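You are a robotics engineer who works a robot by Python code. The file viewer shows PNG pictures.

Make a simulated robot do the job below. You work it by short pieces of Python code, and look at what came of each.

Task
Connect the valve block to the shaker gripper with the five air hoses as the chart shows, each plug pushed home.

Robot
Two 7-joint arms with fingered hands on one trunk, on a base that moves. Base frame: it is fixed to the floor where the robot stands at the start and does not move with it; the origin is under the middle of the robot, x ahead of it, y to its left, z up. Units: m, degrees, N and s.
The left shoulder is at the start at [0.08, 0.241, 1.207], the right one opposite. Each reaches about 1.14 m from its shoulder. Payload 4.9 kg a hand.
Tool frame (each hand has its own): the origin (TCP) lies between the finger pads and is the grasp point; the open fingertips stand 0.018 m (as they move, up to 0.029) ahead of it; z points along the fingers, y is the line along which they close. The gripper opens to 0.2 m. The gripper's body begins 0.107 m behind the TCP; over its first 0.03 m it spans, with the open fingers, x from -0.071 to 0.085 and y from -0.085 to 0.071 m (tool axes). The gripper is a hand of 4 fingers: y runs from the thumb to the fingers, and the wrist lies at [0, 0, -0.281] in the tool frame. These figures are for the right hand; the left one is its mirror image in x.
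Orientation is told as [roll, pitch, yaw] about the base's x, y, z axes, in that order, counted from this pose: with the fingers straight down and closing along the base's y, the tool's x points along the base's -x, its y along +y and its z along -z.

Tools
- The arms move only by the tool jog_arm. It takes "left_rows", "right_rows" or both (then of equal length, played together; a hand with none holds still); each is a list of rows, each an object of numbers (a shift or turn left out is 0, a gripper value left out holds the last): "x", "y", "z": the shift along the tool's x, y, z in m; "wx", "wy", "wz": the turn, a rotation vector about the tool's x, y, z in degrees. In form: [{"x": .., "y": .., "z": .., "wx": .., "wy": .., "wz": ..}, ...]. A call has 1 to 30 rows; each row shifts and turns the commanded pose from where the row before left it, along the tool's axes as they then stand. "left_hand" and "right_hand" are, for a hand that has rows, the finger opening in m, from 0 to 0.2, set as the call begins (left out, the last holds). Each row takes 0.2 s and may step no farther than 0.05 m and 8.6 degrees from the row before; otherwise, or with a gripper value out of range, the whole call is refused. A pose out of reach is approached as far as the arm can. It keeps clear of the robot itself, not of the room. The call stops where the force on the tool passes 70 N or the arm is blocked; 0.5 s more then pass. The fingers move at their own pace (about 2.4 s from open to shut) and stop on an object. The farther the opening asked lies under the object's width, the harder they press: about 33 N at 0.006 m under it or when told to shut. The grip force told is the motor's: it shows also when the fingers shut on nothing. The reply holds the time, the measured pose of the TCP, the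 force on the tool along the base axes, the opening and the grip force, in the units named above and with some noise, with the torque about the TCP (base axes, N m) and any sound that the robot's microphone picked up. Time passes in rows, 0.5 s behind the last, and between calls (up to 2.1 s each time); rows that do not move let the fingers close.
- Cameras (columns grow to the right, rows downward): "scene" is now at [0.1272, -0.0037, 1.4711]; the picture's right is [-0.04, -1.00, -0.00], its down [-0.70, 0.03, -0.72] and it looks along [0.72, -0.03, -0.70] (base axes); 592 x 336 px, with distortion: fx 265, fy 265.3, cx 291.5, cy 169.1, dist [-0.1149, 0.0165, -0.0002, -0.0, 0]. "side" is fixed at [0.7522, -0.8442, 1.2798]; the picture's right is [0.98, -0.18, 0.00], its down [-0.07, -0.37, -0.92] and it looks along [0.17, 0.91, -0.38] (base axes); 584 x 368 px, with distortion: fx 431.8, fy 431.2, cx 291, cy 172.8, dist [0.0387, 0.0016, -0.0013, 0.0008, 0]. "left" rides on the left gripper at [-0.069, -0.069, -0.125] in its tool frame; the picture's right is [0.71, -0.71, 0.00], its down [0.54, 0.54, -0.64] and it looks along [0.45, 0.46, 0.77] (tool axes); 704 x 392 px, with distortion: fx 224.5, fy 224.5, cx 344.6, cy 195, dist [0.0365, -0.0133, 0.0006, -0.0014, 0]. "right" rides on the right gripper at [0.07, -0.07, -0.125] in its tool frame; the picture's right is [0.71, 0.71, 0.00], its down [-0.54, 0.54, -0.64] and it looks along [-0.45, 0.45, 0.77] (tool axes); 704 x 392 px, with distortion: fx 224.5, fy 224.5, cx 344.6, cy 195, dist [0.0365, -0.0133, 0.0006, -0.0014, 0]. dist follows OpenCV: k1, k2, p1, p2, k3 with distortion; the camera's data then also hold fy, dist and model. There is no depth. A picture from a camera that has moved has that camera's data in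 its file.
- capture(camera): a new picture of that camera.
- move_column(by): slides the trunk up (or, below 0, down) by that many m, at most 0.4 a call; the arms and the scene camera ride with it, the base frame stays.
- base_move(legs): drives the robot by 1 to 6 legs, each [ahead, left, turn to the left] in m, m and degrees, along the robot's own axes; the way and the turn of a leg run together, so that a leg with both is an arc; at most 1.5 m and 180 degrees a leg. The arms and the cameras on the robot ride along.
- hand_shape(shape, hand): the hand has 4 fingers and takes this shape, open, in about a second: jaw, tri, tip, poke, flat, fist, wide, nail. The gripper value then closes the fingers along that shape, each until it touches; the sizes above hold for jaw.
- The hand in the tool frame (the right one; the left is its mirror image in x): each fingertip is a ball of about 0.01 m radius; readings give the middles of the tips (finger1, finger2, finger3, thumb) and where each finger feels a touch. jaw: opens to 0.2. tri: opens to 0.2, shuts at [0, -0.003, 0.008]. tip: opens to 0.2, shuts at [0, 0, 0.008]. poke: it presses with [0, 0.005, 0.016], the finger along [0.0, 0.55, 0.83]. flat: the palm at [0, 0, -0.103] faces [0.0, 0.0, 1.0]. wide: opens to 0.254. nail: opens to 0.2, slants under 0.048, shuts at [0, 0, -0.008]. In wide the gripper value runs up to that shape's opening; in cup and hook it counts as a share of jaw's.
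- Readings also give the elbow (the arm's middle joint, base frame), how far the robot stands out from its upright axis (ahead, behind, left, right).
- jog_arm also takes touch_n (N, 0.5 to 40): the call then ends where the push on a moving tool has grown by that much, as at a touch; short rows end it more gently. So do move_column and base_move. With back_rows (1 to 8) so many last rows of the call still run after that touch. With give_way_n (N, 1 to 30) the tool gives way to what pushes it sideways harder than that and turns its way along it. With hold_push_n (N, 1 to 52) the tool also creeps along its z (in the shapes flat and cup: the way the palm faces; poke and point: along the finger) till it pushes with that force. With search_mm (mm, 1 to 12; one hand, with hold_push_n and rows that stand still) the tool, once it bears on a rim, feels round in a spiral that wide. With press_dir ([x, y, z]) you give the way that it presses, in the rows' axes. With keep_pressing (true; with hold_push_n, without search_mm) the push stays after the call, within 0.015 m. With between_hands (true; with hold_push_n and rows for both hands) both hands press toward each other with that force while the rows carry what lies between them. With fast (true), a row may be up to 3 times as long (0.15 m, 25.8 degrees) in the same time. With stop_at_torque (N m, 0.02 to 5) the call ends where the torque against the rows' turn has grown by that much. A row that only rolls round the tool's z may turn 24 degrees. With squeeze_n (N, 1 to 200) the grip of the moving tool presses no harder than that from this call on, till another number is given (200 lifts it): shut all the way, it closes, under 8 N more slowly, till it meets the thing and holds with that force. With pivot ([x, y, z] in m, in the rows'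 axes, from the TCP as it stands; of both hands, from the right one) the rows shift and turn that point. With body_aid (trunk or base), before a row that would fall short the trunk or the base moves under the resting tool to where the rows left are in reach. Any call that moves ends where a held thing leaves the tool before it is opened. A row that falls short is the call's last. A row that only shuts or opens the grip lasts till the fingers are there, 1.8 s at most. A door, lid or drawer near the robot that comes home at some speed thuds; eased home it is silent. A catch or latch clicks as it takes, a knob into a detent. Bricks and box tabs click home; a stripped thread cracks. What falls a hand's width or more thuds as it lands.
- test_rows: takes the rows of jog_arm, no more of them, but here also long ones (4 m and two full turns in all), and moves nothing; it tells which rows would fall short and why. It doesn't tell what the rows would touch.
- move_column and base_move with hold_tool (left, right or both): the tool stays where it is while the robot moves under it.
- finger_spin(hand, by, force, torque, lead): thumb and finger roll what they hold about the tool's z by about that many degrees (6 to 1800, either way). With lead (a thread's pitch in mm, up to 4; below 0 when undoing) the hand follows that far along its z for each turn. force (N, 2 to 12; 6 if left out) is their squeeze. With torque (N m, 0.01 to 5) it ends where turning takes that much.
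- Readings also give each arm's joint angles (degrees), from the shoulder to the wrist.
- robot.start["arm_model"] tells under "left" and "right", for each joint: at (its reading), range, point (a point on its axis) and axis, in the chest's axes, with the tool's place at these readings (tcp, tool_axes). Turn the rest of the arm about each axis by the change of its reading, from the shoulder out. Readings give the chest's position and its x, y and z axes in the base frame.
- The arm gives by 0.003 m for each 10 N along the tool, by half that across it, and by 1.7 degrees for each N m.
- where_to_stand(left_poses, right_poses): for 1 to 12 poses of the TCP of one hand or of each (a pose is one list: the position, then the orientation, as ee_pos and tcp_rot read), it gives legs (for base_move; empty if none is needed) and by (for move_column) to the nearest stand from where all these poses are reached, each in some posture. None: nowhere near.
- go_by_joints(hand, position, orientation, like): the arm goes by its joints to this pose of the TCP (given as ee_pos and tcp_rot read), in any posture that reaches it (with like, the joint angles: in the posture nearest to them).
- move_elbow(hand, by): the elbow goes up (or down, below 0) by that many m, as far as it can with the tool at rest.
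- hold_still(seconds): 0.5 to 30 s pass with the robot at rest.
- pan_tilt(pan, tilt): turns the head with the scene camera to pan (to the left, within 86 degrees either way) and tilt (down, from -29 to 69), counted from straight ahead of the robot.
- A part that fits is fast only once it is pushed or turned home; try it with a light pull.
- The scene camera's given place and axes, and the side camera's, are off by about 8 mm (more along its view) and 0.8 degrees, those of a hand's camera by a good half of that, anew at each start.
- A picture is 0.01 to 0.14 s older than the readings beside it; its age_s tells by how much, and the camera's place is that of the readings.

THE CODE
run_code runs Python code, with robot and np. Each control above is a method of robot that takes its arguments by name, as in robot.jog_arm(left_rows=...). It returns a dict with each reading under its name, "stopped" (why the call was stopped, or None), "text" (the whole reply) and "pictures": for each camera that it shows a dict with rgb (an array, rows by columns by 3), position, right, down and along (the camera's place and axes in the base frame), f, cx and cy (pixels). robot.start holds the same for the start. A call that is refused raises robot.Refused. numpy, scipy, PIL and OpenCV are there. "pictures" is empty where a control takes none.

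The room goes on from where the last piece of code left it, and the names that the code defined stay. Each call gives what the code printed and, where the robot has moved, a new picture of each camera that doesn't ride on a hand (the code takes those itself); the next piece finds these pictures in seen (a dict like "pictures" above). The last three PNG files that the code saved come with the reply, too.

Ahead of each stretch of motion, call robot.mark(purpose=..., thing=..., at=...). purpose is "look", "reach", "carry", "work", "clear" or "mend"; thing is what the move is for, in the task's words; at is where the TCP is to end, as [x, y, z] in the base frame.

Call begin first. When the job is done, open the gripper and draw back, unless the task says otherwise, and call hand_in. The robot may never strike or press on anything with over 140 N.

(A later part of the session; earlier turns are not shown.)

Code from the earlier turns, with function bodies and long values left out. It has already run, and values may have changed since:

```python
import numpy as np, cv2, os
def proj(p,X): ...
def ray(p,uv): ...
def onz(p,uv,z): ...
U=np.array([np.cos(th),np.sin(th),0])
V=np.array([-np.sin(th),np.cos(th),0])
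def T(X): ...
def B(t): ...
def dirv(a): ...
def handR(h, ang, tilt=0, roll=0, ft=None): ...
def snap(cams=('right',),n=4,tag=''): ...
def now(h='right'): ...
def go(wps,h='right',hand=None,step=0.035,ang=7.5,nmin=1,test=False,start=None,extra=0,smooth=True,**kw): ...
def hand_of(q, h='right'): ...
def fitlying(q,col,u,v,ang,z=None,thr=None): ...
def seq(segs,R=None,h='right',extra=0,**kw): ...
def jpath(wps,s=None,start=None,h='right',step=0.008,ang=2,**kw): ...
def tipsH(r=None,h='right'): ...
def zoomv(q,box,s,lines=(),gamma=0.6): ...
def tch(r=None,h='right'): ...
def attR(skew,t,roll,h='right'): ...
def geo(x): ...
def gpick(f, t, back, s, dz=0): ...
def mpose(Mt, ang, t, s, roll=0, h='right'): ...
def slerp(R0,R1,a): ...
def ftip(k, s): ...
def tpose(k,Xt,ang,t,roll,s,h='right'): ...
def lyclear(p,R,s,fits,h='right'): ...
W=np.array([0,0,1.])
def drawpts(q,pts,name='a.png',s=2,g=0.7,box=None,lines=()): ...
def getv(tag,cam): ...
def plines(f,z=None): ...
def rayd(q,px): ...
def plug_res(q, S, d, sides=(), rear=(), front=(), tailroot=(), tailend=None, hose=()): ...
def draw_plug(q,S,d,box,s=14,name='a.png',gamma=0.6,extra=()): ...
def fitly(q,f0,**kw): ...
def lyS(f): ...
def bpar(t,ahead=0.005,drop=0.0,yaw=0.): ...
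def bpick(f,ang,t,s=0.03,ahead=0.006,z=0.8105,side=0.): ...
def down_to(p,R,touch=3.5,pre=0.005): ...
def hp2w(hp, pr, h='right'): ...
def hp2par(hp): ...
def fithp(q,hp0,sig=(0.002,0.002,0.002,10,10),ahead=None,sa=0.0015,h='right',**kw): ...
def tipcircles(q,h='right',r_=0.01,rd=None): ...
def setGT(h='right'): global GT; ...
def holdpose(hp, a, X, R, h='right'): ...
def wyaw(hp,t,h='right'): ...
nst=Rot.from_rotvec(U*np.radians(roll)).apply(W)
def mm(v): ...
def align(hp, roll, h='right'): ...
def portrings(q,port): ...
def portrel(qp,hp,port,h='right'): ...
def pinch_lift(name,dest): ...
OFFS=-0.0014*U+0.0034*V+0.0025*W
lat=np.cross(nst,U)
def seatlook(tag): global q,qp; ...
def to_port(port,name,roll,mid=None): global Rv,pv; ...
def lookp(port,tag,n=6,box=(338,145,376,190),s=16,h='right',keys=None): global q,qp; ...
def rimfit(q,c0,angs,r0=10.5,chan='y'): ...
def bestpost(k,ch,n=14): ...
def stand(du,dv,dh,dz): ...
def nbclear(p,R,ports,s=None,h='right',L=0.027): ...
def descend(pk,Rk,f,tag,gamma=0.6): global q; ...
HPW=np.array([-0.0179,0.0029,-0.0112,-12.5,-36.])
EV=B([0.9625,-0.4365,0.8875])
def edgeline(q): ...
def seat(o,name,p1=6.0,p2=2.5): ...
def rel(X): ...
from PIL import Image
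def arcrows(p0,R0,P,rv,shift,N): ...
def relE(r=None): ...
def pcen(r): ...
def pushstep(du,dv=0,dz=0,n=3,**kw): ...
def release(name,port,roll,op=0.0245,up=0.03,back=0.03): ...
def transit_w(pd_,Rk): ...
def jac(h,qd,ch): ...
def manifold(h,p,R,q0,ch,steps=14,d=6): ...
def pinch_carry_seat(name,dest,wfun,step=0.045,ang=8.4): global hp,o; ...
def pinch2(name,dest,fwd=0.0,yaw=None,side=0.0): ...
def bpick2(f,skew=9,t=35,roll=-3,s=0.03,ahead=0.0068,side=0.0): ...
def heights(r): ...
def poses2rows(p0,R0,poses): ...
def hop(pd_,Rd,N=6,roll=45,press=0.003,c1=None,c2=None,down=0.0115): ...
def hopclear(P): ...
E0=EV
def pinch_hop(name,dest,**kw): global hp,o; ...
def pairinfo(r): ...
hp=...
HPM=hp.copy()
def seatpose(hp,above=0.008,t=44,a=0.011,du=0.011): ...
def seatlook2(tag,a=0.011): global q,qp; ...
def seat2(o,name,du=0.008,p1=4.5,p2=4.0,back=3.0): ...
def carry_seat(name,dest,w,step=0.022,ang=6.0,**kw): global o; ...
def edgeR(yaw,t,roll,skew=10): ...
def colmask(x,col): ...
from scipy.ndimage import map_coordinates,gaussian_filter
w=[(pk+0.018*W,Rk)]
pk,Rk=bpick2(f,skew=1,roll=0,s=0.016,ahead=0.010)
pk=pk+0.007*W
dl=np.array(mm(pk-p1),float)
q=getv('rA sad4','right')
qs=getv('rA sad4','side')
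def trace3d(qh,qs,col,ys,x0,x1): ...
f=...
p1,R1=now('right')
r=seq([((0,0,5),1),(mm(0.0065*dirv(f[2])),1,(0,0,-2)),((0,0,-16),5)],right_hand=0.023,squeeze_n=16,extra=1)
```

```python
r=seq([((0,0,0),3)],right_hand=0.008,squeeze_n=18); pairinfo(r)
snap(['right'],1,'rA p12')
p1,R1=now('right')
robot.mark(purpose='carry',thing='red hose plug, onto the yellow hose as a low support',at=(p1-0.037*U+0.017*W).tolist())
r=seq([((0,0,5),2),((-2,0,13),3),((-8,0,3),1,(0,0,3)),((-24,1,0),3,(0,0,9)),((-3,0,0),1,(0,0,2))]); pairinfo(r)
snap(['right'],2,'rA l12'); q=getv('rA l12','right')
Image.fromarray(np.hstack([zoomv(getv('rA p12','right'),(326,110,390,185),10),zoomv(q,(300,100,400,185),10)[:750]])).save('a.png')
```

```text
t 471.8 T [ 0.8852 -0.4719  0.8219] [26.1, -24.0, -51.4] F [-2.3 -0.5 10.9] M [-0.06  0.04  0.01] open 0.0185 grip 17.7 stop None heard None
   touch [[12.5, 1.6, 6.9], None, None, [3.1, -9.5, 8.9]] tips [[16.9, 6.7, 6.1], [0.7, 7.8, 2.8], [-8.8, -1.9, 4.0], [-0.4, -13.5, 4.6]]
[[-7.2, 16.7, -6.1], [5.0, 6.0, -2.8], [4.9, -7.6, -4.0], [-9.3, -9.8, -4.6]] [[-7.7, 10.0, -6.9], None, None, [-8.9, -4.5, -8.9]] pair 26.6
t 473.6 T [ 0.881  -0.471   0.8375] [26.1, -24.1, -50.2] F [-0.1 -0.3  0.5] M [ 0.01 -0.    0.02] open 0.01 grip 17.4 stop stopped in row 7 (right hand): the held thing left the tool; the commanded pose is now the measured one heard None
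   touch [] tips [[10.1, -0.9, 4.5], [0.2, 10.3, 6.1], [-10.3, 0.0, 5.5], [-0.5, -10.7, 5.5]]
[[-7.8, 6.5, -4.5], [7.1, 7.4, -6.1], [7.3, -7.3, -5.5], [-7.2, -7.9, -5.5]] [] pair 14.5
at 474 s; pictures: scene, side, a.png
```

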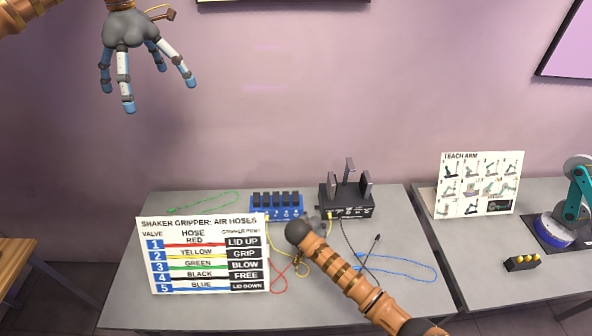

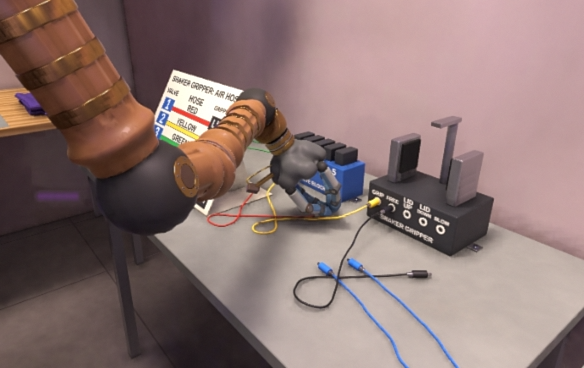

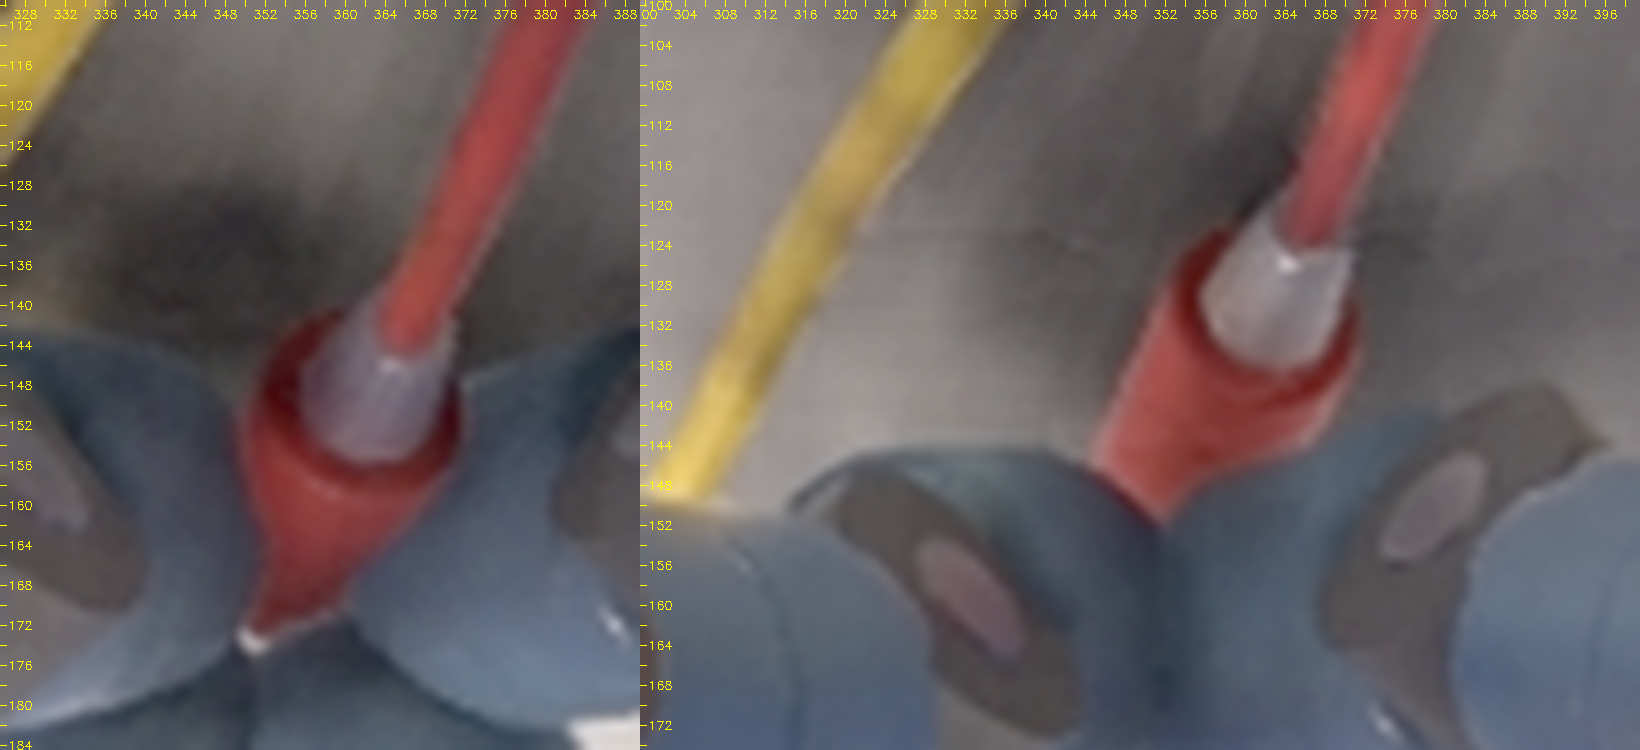

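```python
f=fitly(q,(0.879,-0.468,-40),rear=[(352.8,129),(354.5,124.5),(358,122.3),(356,136),(362,139.3),(368,138),(371.3,132)],sides=[(345.3,143),(349,135.5),(367.5,142)])
def snugpose(f,skew=0,t=35,a=0.008,side=0.0):
    S,d=lyS(f); M=T(S+a*d+side*dirv(f[2]+90)); M[2]=0.8105
    return mpose(M,f[2]+skew,t,0.023)
pk,Rk=snugpose(f,a=0.011); print(T(pk),T(now('right')[0]))
robot.mark(purpose='mend',thing='red hose plug, new grip with a light squeeze',at=pk.tolist())
r=go([(pk+0.011*W,Rk)],hand=0.023,step=0.005,ang=6)
snap(['right'],2,'rA over13'); q=getv('rA over13','right')
draw_plug(q,*lyS(f),(325,110,385,175),s=10)
```

```text
fit [  0.8767  -0.4666 -40.0808] res [ 0.06 -0.28 -0.03 -0.25 -0.34 -0.5  -0.38 -0.2  -0.59 -0.85]
[ 0.881  -0.4702  0.8253] [ 0.879  -0.4722  0.8367]
t 474.6 stop None | T [ 0.8816 -0.4701  0.8368] rpy [26.6, -23.7, -62.6] F [-0.5  0.5  0. ] M [-0.03 -0.04 -0.01] open 0.0223 grip 0.0 q [23.5, 23.8, -67.2, 83.0, -13.0, -87.8, 38.4] elb [ 0.44 -0.64  1.09] {"right joints allow a turn about the tool's z of": [140.0, -270.0]}
 settled [ 0.88   -0.4691  0.8371] err [-1.   1.1  0.7] [ 0.38 -0.16 -0.24]
at 475 s; pictures: scene, side, a.png
```

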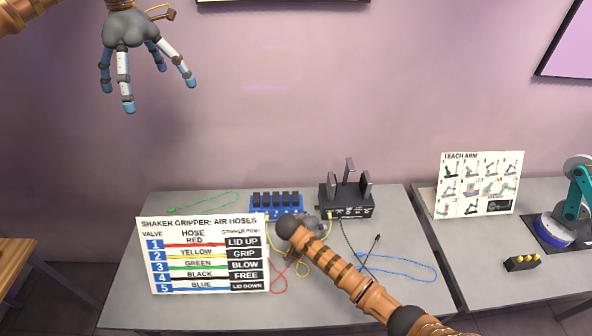

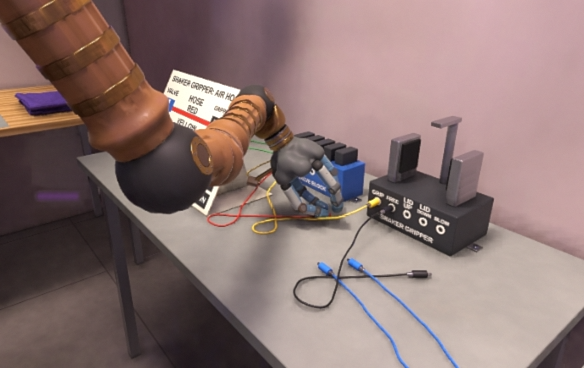

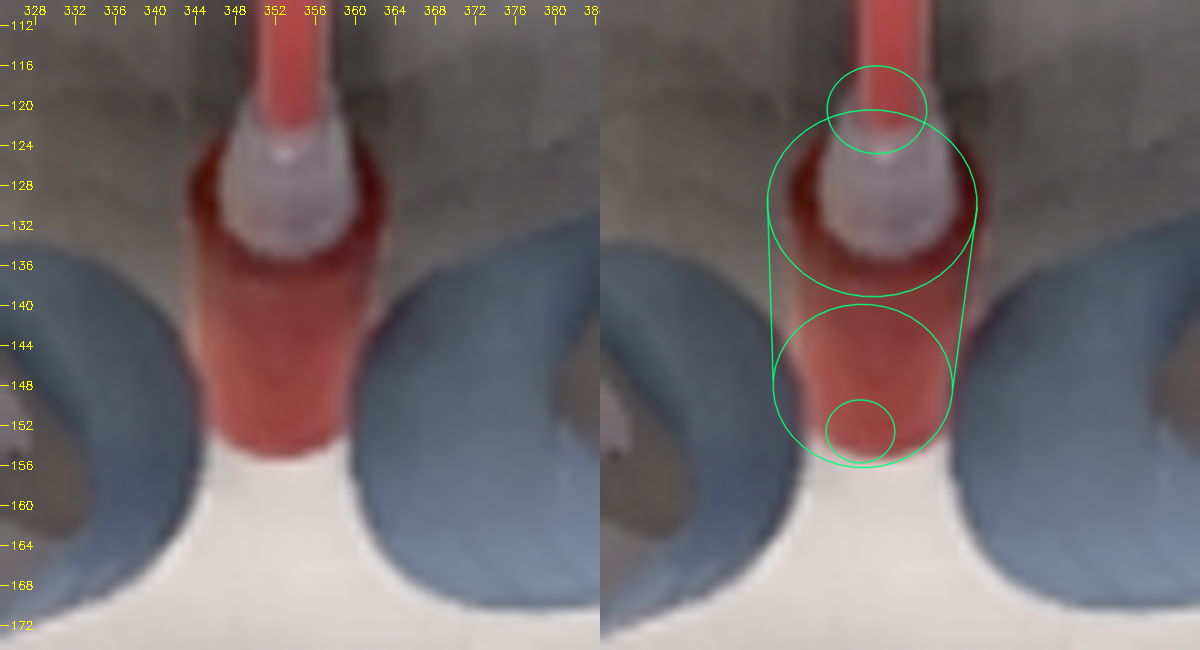

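```python
r=seq([((0,0,-16.5),5)],extra=0); pairinfo(r)
snap(['right'],1,'rA s13')
r=seq([((0,0,0),2),((0,0,2.5),3)],right_hand=0.012,squeeze_n=5); pairinfo(r)
snap(['right'],1,'rA p13')
robot.mark(purpose='carry',thing='red hose plug to the LID UP port',at=(now('right')[0]+0.01*W).tolist())
r=seq([((0,0,4),3),((0,0,7),2)]); pairinfo(r)
snap(['right'],2,'rA l13')
Image.fromarray(np.hstack([zoomv(getv(t_,'right'),(332,125,380,184),11) for t_ in ('rA s13','rA p13','rA l13')])).save('a.png')
```

```text
t 476.1 T [ 0.8819 -0.471   0.8243] [26.4, -23.7, -62.5] F [-3.  -1.8 12.6] M [-0.03  0.15  0.01] open 0.0235 grip 0.0 stop None heard None
   touch [[17.2, -3.5, 13.2], None, None, [5.7, -17.5, 14.8]] tips [[21.0, 1.7, 7.8], [-0.4, 20.6, 8.1], [-21.4, -0.6, 7.8], [-0.6, -17.6, 5.5]]
[[-13.6, 16.1, -7.8], [14.8, 14.3, -8.1], [14.7, -15.6, -7.8], [-12.0, -12.9, -5.5]] [[-14.6, 9.7, -13.2], None, None, [-16.4, -8.3, -14.8]] pair 29.1
t 477.2 T [ 0.8823 -0.47    0.8225] [26.4, -23.7, -62.4] F [-1.4 -0.1  4.5] M [0.02 0.01 0.  ] open 0.0171 grip 5.3 stop None heard None
   touch [[15.3, -0.2, 8.4], None, None, [4.8, -11.3, 10.0]] tips [[19.5, 4.8, 8.1], [1.1, 12.5, 5.0], [-12.7, 0.0, 5.7], [0.4, -14.2, 6.2]]
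[[-10.4, 17.2, -8.1], [8.1, 9.6, -5.0], [9.0, -9.0, -5.7], [-10.3, -9.8, -6.2]] [[-11.0, 10.7, -8.4], None, None, [-11.4, -4.6, -10.0]] pair 27.0
t 478.7 T [ 0.8811 -0.4705  0.8336] [26.5, -23.7, -62.5] F [ 0.3  1.2 -0.6] M [-0.02  0.    0.  ] open 0.0159 grip 3.0 stop None heard None
   touch [[15.5, -3.4, 9.0], None, None, [6.1, -11.4, 9.4]] tips [[18.7, 4.1, 8.5], [0.4, 13.2, 5.8], [-11.7, -0.1, 5.7], [0.0, -16.3, 8.5]]
[[-10.3, 16.1, -8.5], [9.1, 9.6, -5.8], [8.2, -8.3, -5.7], [-11.5, -11.5, -8.5]] [[-13.4, 8.6, -9.0], None, None, [-12.4, -3.7, -9.4]] pair 27.7
at 479 s; pictures: scene, side, a.png
```

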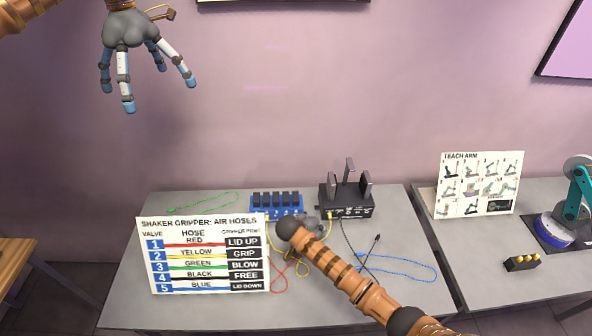

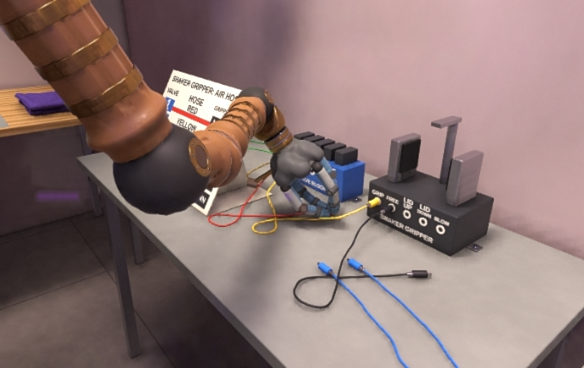

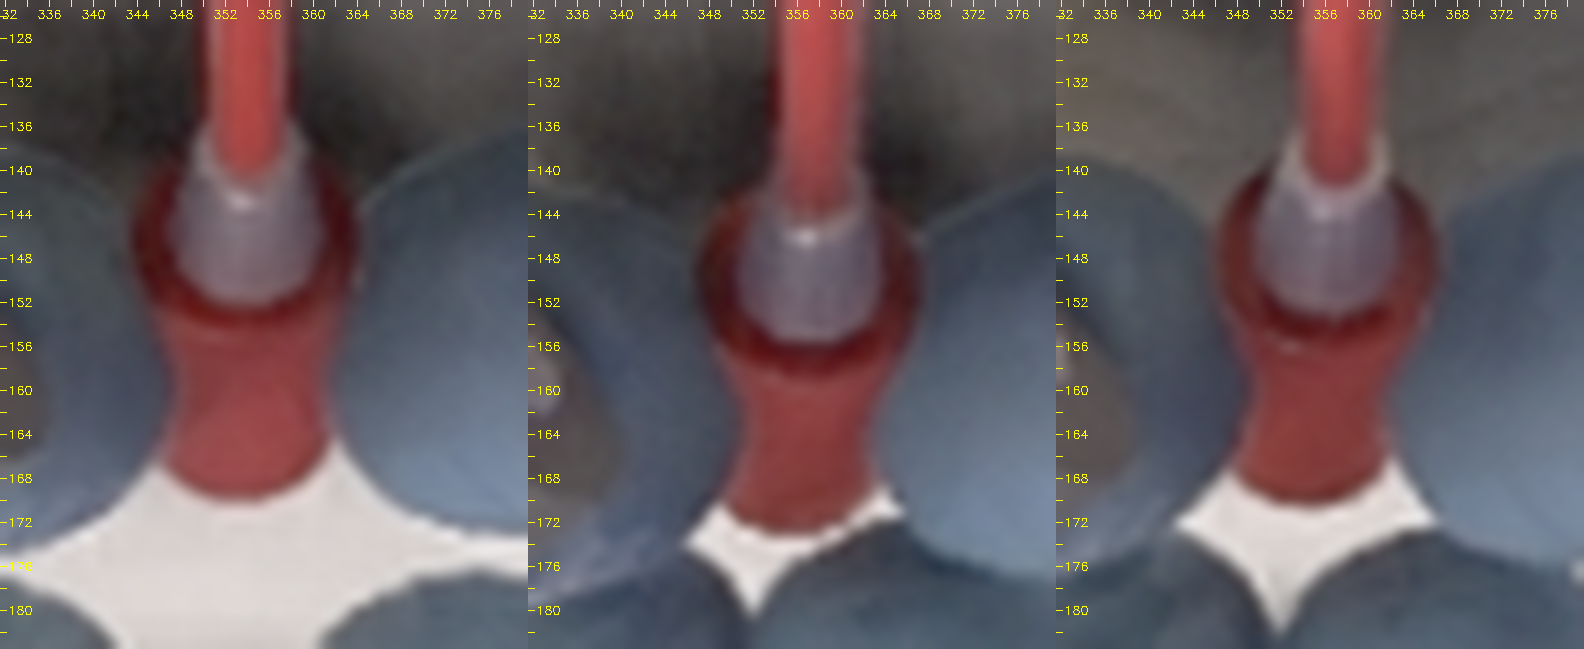

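```python
import inspect
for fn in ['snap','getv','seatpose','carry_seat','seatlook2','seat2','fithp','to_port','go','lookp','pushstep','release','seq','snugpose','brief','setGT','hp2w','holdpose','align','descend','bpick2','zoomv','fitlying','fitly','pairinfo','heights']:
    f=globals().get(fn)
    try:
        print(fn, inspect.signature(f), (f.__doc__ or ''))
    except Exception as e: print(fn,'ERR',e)
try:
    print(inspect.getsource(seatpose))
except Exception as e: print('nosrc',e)
print(hp,HPW,HPM,E0,nst,lat,OFFS)
```

```text
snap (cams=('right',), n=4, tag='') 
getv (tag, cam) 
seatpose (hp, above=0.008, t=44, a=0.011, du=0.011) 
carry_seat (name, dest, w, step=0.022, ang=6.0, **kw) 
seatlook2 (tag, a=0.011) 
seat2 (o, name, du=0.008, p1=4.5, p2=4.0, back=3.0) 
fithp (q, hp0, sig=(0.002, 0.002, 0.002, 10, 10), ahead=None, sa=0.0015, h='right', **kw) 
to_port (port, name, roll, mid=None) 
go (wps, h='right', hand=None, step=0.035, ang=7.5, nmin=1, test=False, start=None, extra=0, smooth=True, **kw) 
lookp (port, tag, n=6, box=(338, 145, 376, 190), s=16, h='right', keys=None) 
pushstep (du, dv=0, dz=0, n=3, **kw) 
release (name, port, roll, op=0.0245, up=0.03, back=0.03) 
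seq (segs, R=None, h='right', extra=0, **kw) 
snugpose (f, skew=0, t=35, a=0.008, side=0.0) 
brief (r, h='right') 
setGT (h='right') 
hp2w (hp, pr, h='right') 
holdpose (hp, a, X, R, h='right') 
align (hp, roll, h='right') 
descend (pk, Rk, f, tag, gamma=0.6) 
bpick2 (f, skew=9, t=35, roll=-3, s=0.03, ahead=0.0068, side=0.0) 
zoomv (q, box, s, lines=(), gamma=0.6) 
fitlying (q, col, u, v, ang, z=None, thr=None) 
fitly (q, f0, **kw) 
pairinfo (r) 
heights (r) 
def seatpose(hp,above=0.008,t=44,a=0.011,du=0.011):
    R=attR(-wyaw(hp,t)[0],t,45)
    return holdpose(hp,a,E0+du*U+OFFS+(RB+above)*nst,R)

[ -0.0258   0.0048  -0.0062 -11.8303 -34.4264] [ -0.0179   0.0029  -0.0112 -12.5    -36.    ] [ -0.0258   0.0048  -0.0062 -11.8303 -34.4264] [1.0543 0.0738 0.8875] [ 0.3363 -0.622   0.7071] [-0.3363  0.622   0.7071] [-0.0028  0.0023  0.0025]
at 479 s; pictures: none, as the robot has not moved
```

```python
snap(['right','scene','side'],4,'c0')
from PIL import Image
q=getv('c0','right'); qs=getv('c0','scene'); qd=getv('c0','side')
Image.fromarray(cv2.resize(q['rgb'].astype(np.uint8),None,fx=2,fy=2,interpolation=cv2.INTER_CUBIC)).save('a.png')
Image.fromarray(zoomv(q,(330,120,384,182),14)).save('b.png')
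Image.fromarray(np.vstack([cv2.resize(qs['rgb'].astype(np.uint8),(1184,672),interpolation=cv2.INTER_CUBIC),cv2.resize(qd['rgb'].astype(np.uint8),(1184,746),interpolation=cv2.INTER_CUBIC)])).save('c.png')
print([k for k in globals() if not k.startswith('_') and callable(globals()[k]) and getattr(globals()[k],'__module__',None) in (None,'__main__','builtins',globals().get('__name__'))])
```

```text
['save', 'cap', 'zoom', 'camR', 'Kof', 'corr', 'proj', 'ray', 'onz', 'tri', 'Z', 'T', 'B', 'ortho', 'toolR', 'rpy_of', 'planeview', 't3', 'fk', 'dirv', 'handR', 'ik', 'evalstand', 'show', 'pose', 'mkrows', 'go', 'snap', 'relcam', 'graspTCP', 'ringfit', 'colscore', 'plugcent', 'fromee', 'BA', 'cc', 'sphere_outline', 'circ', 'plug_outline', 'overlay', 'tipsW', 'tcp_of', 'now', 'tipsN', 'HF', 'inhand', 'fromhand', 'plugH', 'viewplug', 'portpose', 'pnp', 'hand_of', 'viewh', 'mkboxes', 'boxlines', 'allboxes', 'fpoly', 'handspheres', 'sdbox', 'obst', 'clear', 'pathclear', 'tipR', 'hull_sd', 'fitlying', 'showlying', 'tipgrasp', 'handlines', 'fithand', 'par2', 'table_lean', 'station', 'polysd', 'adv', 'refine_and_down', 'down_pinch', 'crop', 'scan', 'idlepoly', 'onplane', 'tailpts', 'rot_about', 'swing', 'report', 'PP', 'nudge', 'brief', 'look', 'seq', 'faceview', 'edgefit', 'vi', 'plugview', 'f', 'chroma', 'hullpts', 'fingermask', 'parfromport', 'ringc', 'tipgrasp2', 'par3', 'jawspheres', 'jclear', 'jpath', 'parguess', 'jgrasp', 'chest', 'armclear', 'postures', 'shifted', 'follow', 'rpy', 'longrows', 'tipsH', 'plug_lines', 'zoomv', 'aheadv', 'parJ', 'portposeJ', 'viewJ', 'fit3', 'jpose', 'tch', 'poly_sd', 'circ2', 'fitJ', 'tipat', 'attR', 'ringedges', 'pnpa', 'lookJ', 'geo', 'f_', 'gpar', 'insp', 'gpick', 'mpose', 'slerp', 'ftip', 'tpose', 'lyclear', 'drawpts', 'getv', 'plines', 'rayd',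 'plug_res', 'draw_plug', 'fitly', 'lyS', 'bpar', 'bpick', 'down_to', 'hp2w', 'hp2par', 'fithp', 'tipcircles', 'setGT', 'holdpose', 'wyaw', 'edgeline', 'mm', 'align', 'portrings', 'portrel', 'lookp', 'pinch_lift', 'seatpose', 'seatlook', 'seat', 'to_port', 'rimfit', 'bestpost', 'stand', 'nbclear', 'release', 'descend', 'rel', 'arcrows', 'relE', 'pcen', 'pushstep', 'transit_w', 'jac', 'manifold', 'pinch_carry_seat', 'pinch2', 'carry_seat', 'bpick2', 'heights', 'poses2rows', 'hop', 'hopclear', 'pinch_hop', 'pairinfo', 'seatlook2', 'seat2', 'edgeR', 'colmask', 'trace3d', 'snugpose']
at 479 s; pictures: a.png, b.png, c.png
```

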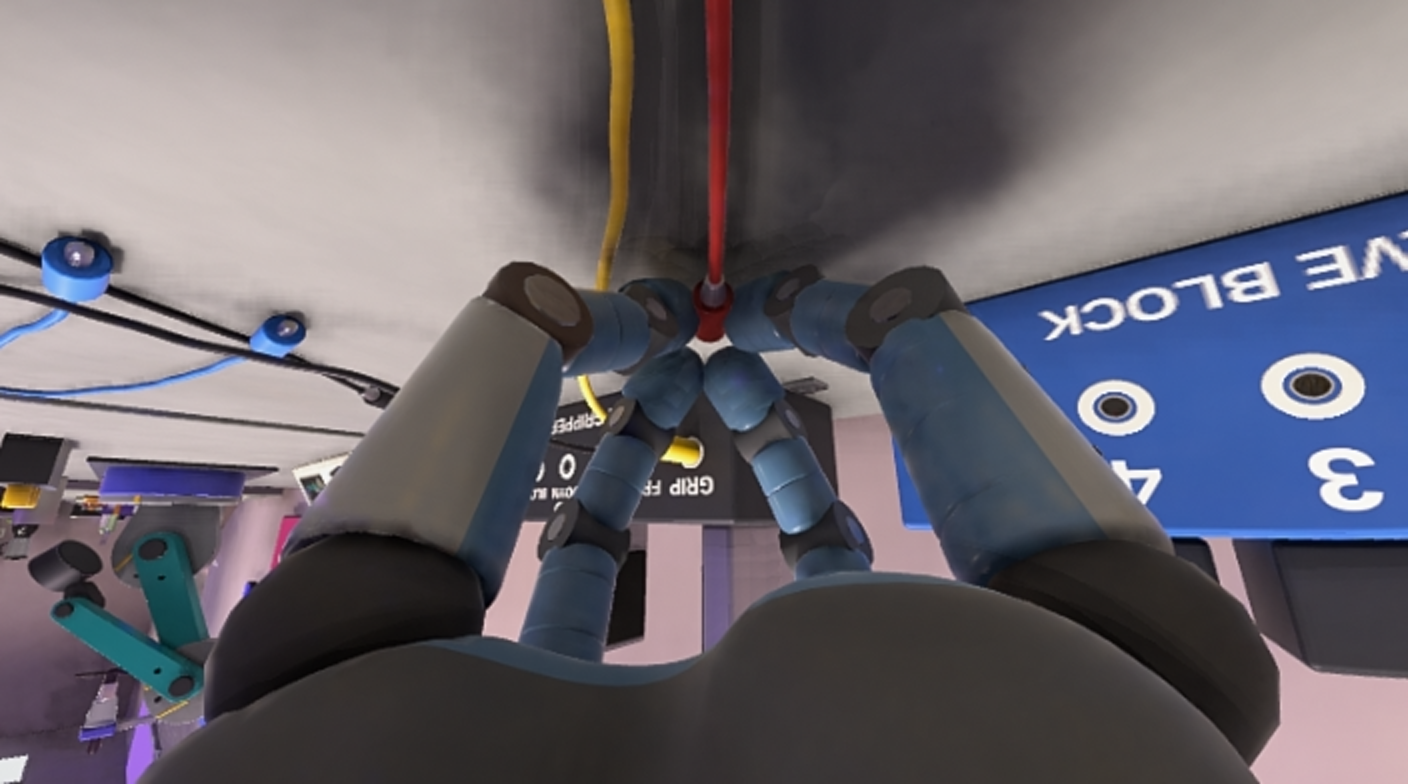

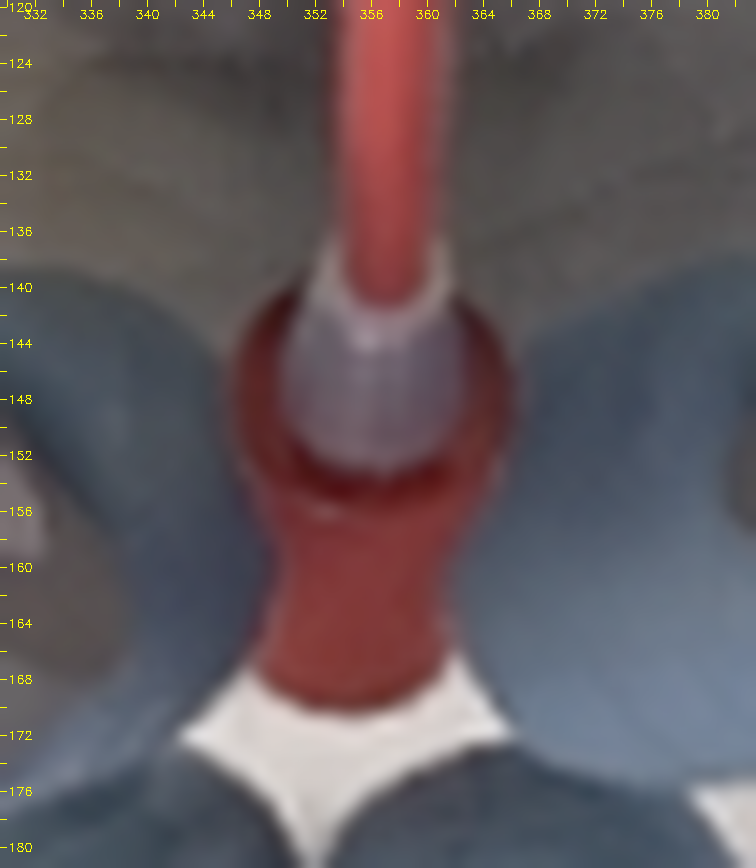

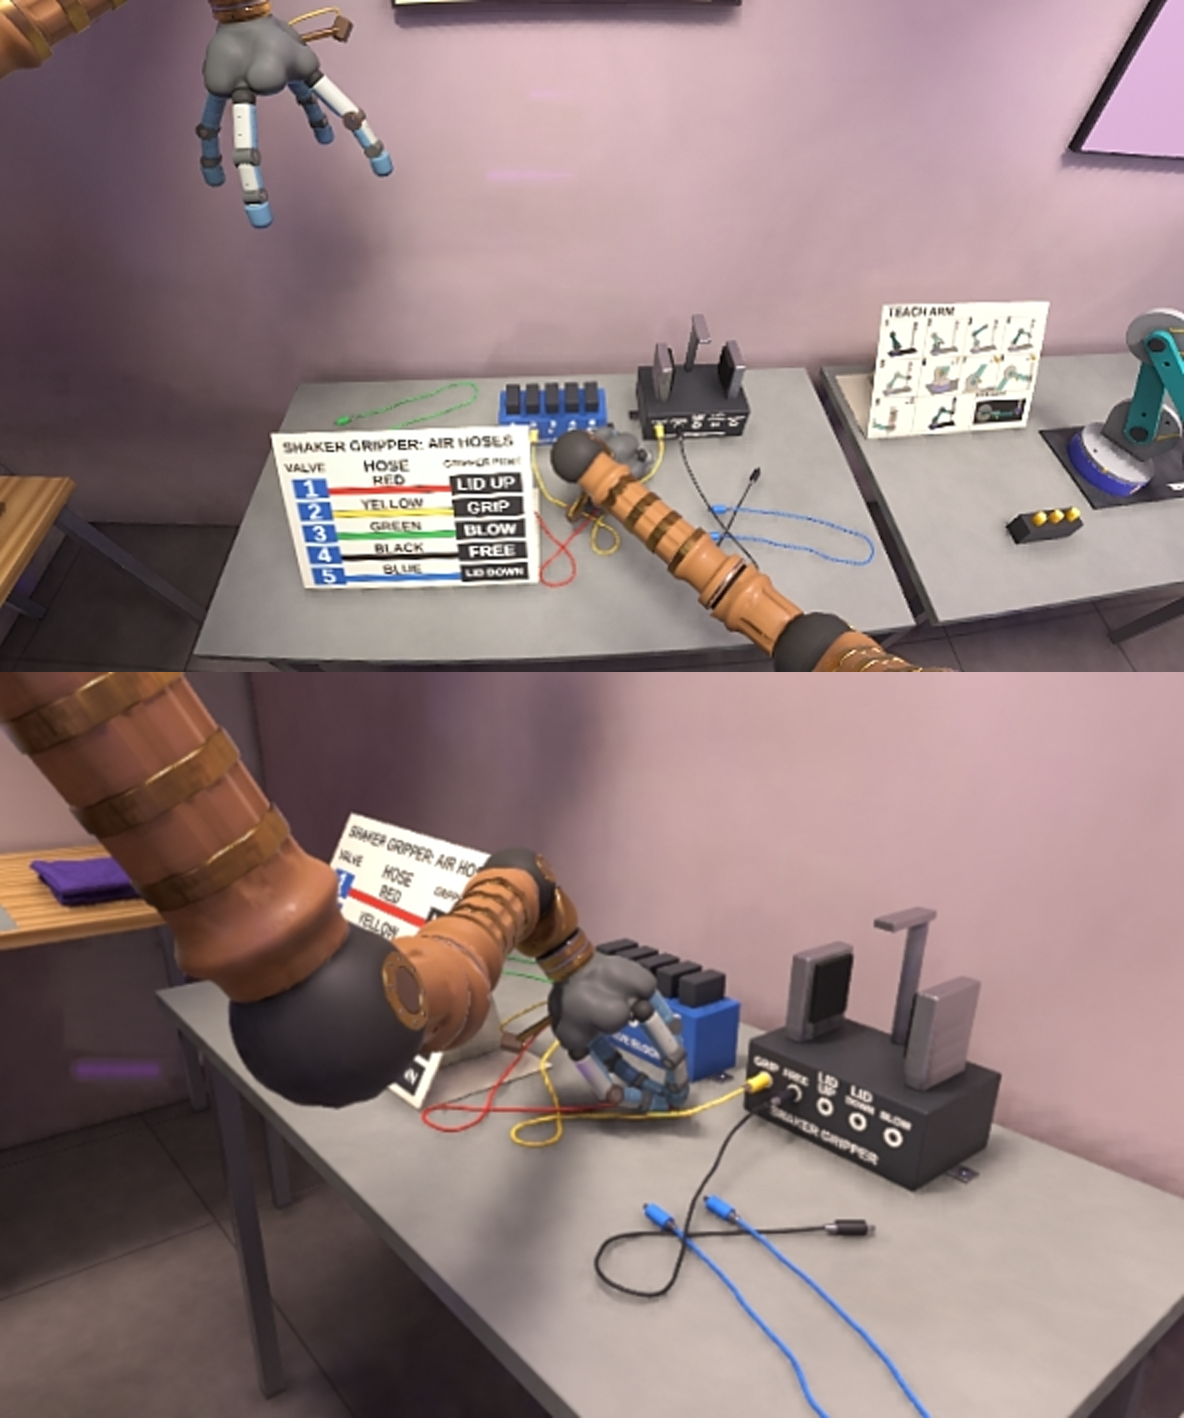

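```python
setGT()
q=getv('c0','right')
hp=fithp(q,(HPW+HPM)/2,ahead=0.008,sa=0.003,rear=[(346.0,148),(366.5,147.5),(347.8,142.8),(364.5,142.3),(351.5,155.0),(356,156.2)],front=[(350,169.2),(354.5,170.5),(359.5,169.2)])
draw_plug(q,*hp2w(hp,hand_of(q,'right')),(330,120,384,182),s=14)
```

```text
hp [-22.8   2.8 -11.2  -0.  -34.5] sd [0.9 0.2 1.6 1.4 0.8] | pinch ahead of shoulder 8.3, axis below tip line 8.9 | world yaw -40.2 pitch 0.4 rms 0.17
at 479 s; pictures: a.png
```

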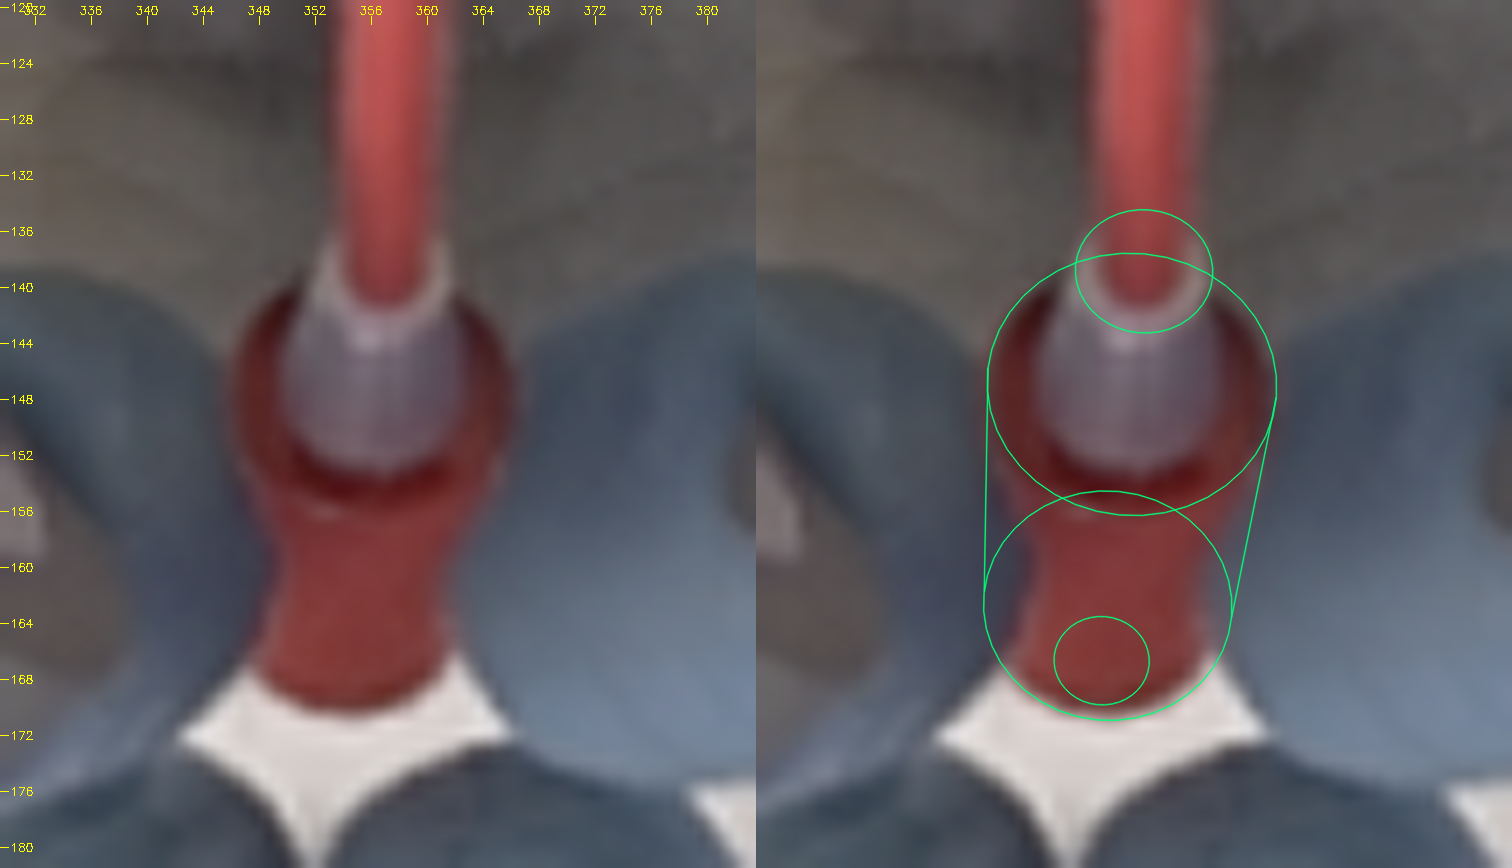

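```python
E0=EV.copy()
ps,Rs_=seatpose(hp,above=0.008,t=47,a=0.011,du=0.010)
p1,R1=now('right')
print(T(p1),T(ps))
w=[(B([0.884,-0.470,0.848]),handR('right',-34,37)),(B([0.905,-0.468,0.885]),attR(-16,42,18)),(B([0.940,-0.462,0.912]),attR(-3,46,38)),(ps,Rs_)]
print(jpath(w,None))
go(w,step=0.014,ang=4.0,test=True)
```

```text
[ 0.8793 -0.4709  0.833 ] [ 0.9678 -0.4612  0.9141]
[(12.0, 'sol5', 'LL2', 1.0), (13.3, 'valve', 'LR2', 1.0), (13.6, 'table', 'LR2', 0.03), (21.6, 'base', 'UR1', 1.0), (23.9, 'jawL', 'UR0', 1.0)]
17 every row is in reach
right fingertips at the last pose, as now bent (base frame): [[1.061, 0.074, 0.917], [1.079, 0.066, 0.923], [1.085, 0.055, 0.91], [1.07, 0.057, 0.897]]
at 479 s; pictures: scene, side
```

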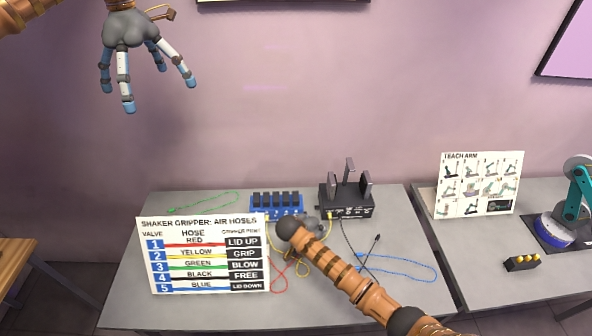

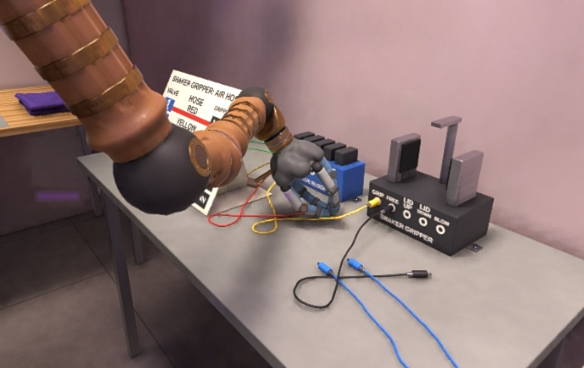

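```python
ok=carry_seat('red','LID UP',w,step=0.014,ang=4.0); print(ok)
if not ok:
    snap(['right'],2,'c1'); Image.fromarray(cv2.resize(getv('c1','right')['rgb'],None,fx=2,fy=2,interpolation=cv2.INTER_CUBIC)).save('c.png')
```

```text
t 482.6 stop None | T [ 0.9696 -0.4596  0.9141] rpy [60.8, 7.8, -32.2] F [-0.  -0.4 -0.1] M [-0.02  0.   -0.04] open 0.0158 grip 3.9 q [60.3, 21.3, -80.0, 88.1, 43.3, -33.3, -17.0] elb [ 0.37 -0.72  1.08] {'right_touch': [[0.0149, -0.003, 0.0106], None, None, [0.0056, -0.0115, 0.0107]], "right joints allow a turn about the tool's z of": [210.0, -330.0]}
 settled [ 0.968  -0.4605  0.9162] err [0.3 0.6 2.1] [-0.2  -0.04  0.28]
[[-10.3, 16.1, -8.5], [9.1, 9.6, -5.8], [8.3, -9.1, -6.0], [-11.5, -11.5, -8.5]] [[-12.7, 8.4, -10.6], None, None, [-12.1, -4.2, -10.7]] pair 27.7
arcs {'V4': 39, 'V5': 32, 'G3': 48, 'G4': 48} shift [-0.5  2.9 -1.9] [-0.2  -0.23  0.27] rms mm 0.28 radii 9.14 5.03
pinch u 0.0092 above 0.0092 lateral 0.0014
t 484.1 T [ 0.9689 -0.4527  0.9063] [60.8, 7.8, -32.3] F [ 0.2 -4.   3.1] M [0.02 0.02 0.02] open 0.0159 grip 5.2 stop None heard None
   touch [[14.3, -1.1, 9.3], None, None, [4.5, -10.1, 8.5]] tips [[17.5, 4.7, 7.0], [0.4, 13.2, 5.8], [-11.7, -0.5, 5.3], [-0.2, -15.3, 7.2]]
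[[-9.1, 15.7, -7.0], [9.1, 9.6, -5.8], [7.9, -8.6, -5.3], [-10.7, -11.0, -7.2]] [[-10.9, 9.3, -9.3], None, None, [-10.3, -4.0, -8.5]] Fn 5.0
t 485.2 T [ 0.9674 -0.4515  0.9035] [61.2, 7.6, -32.5] F [ 1.5 -6.6  5.8] M [ 0.02 -0.03  0.01] open 0.0152 grip 2.7 stop None heard None
   touch [[12.8, 1.4, 8.7], None, None, [4.7, -10.3, 7.7]] tips [[16.9, 6.0, 6.4], [0.4, 13.2, 5.8], [-11.7, -0.5, 5.3], [-0.5, -13.2, 6.9]]
[[-7.7, 16.2, -6.4], [9.1, 9.6, -5.8], [7.9, -8.6, -5.3], [-9.0, -9.7, -6.9]] [[-8.1, 10.0, -8.7], None, None, [-10.6, -4.0, -7.7]] F [ 1.5 -6.6  5.8] Fn 8.8
True
at 485 s; pictures: scene, side, a.png, b.png
```

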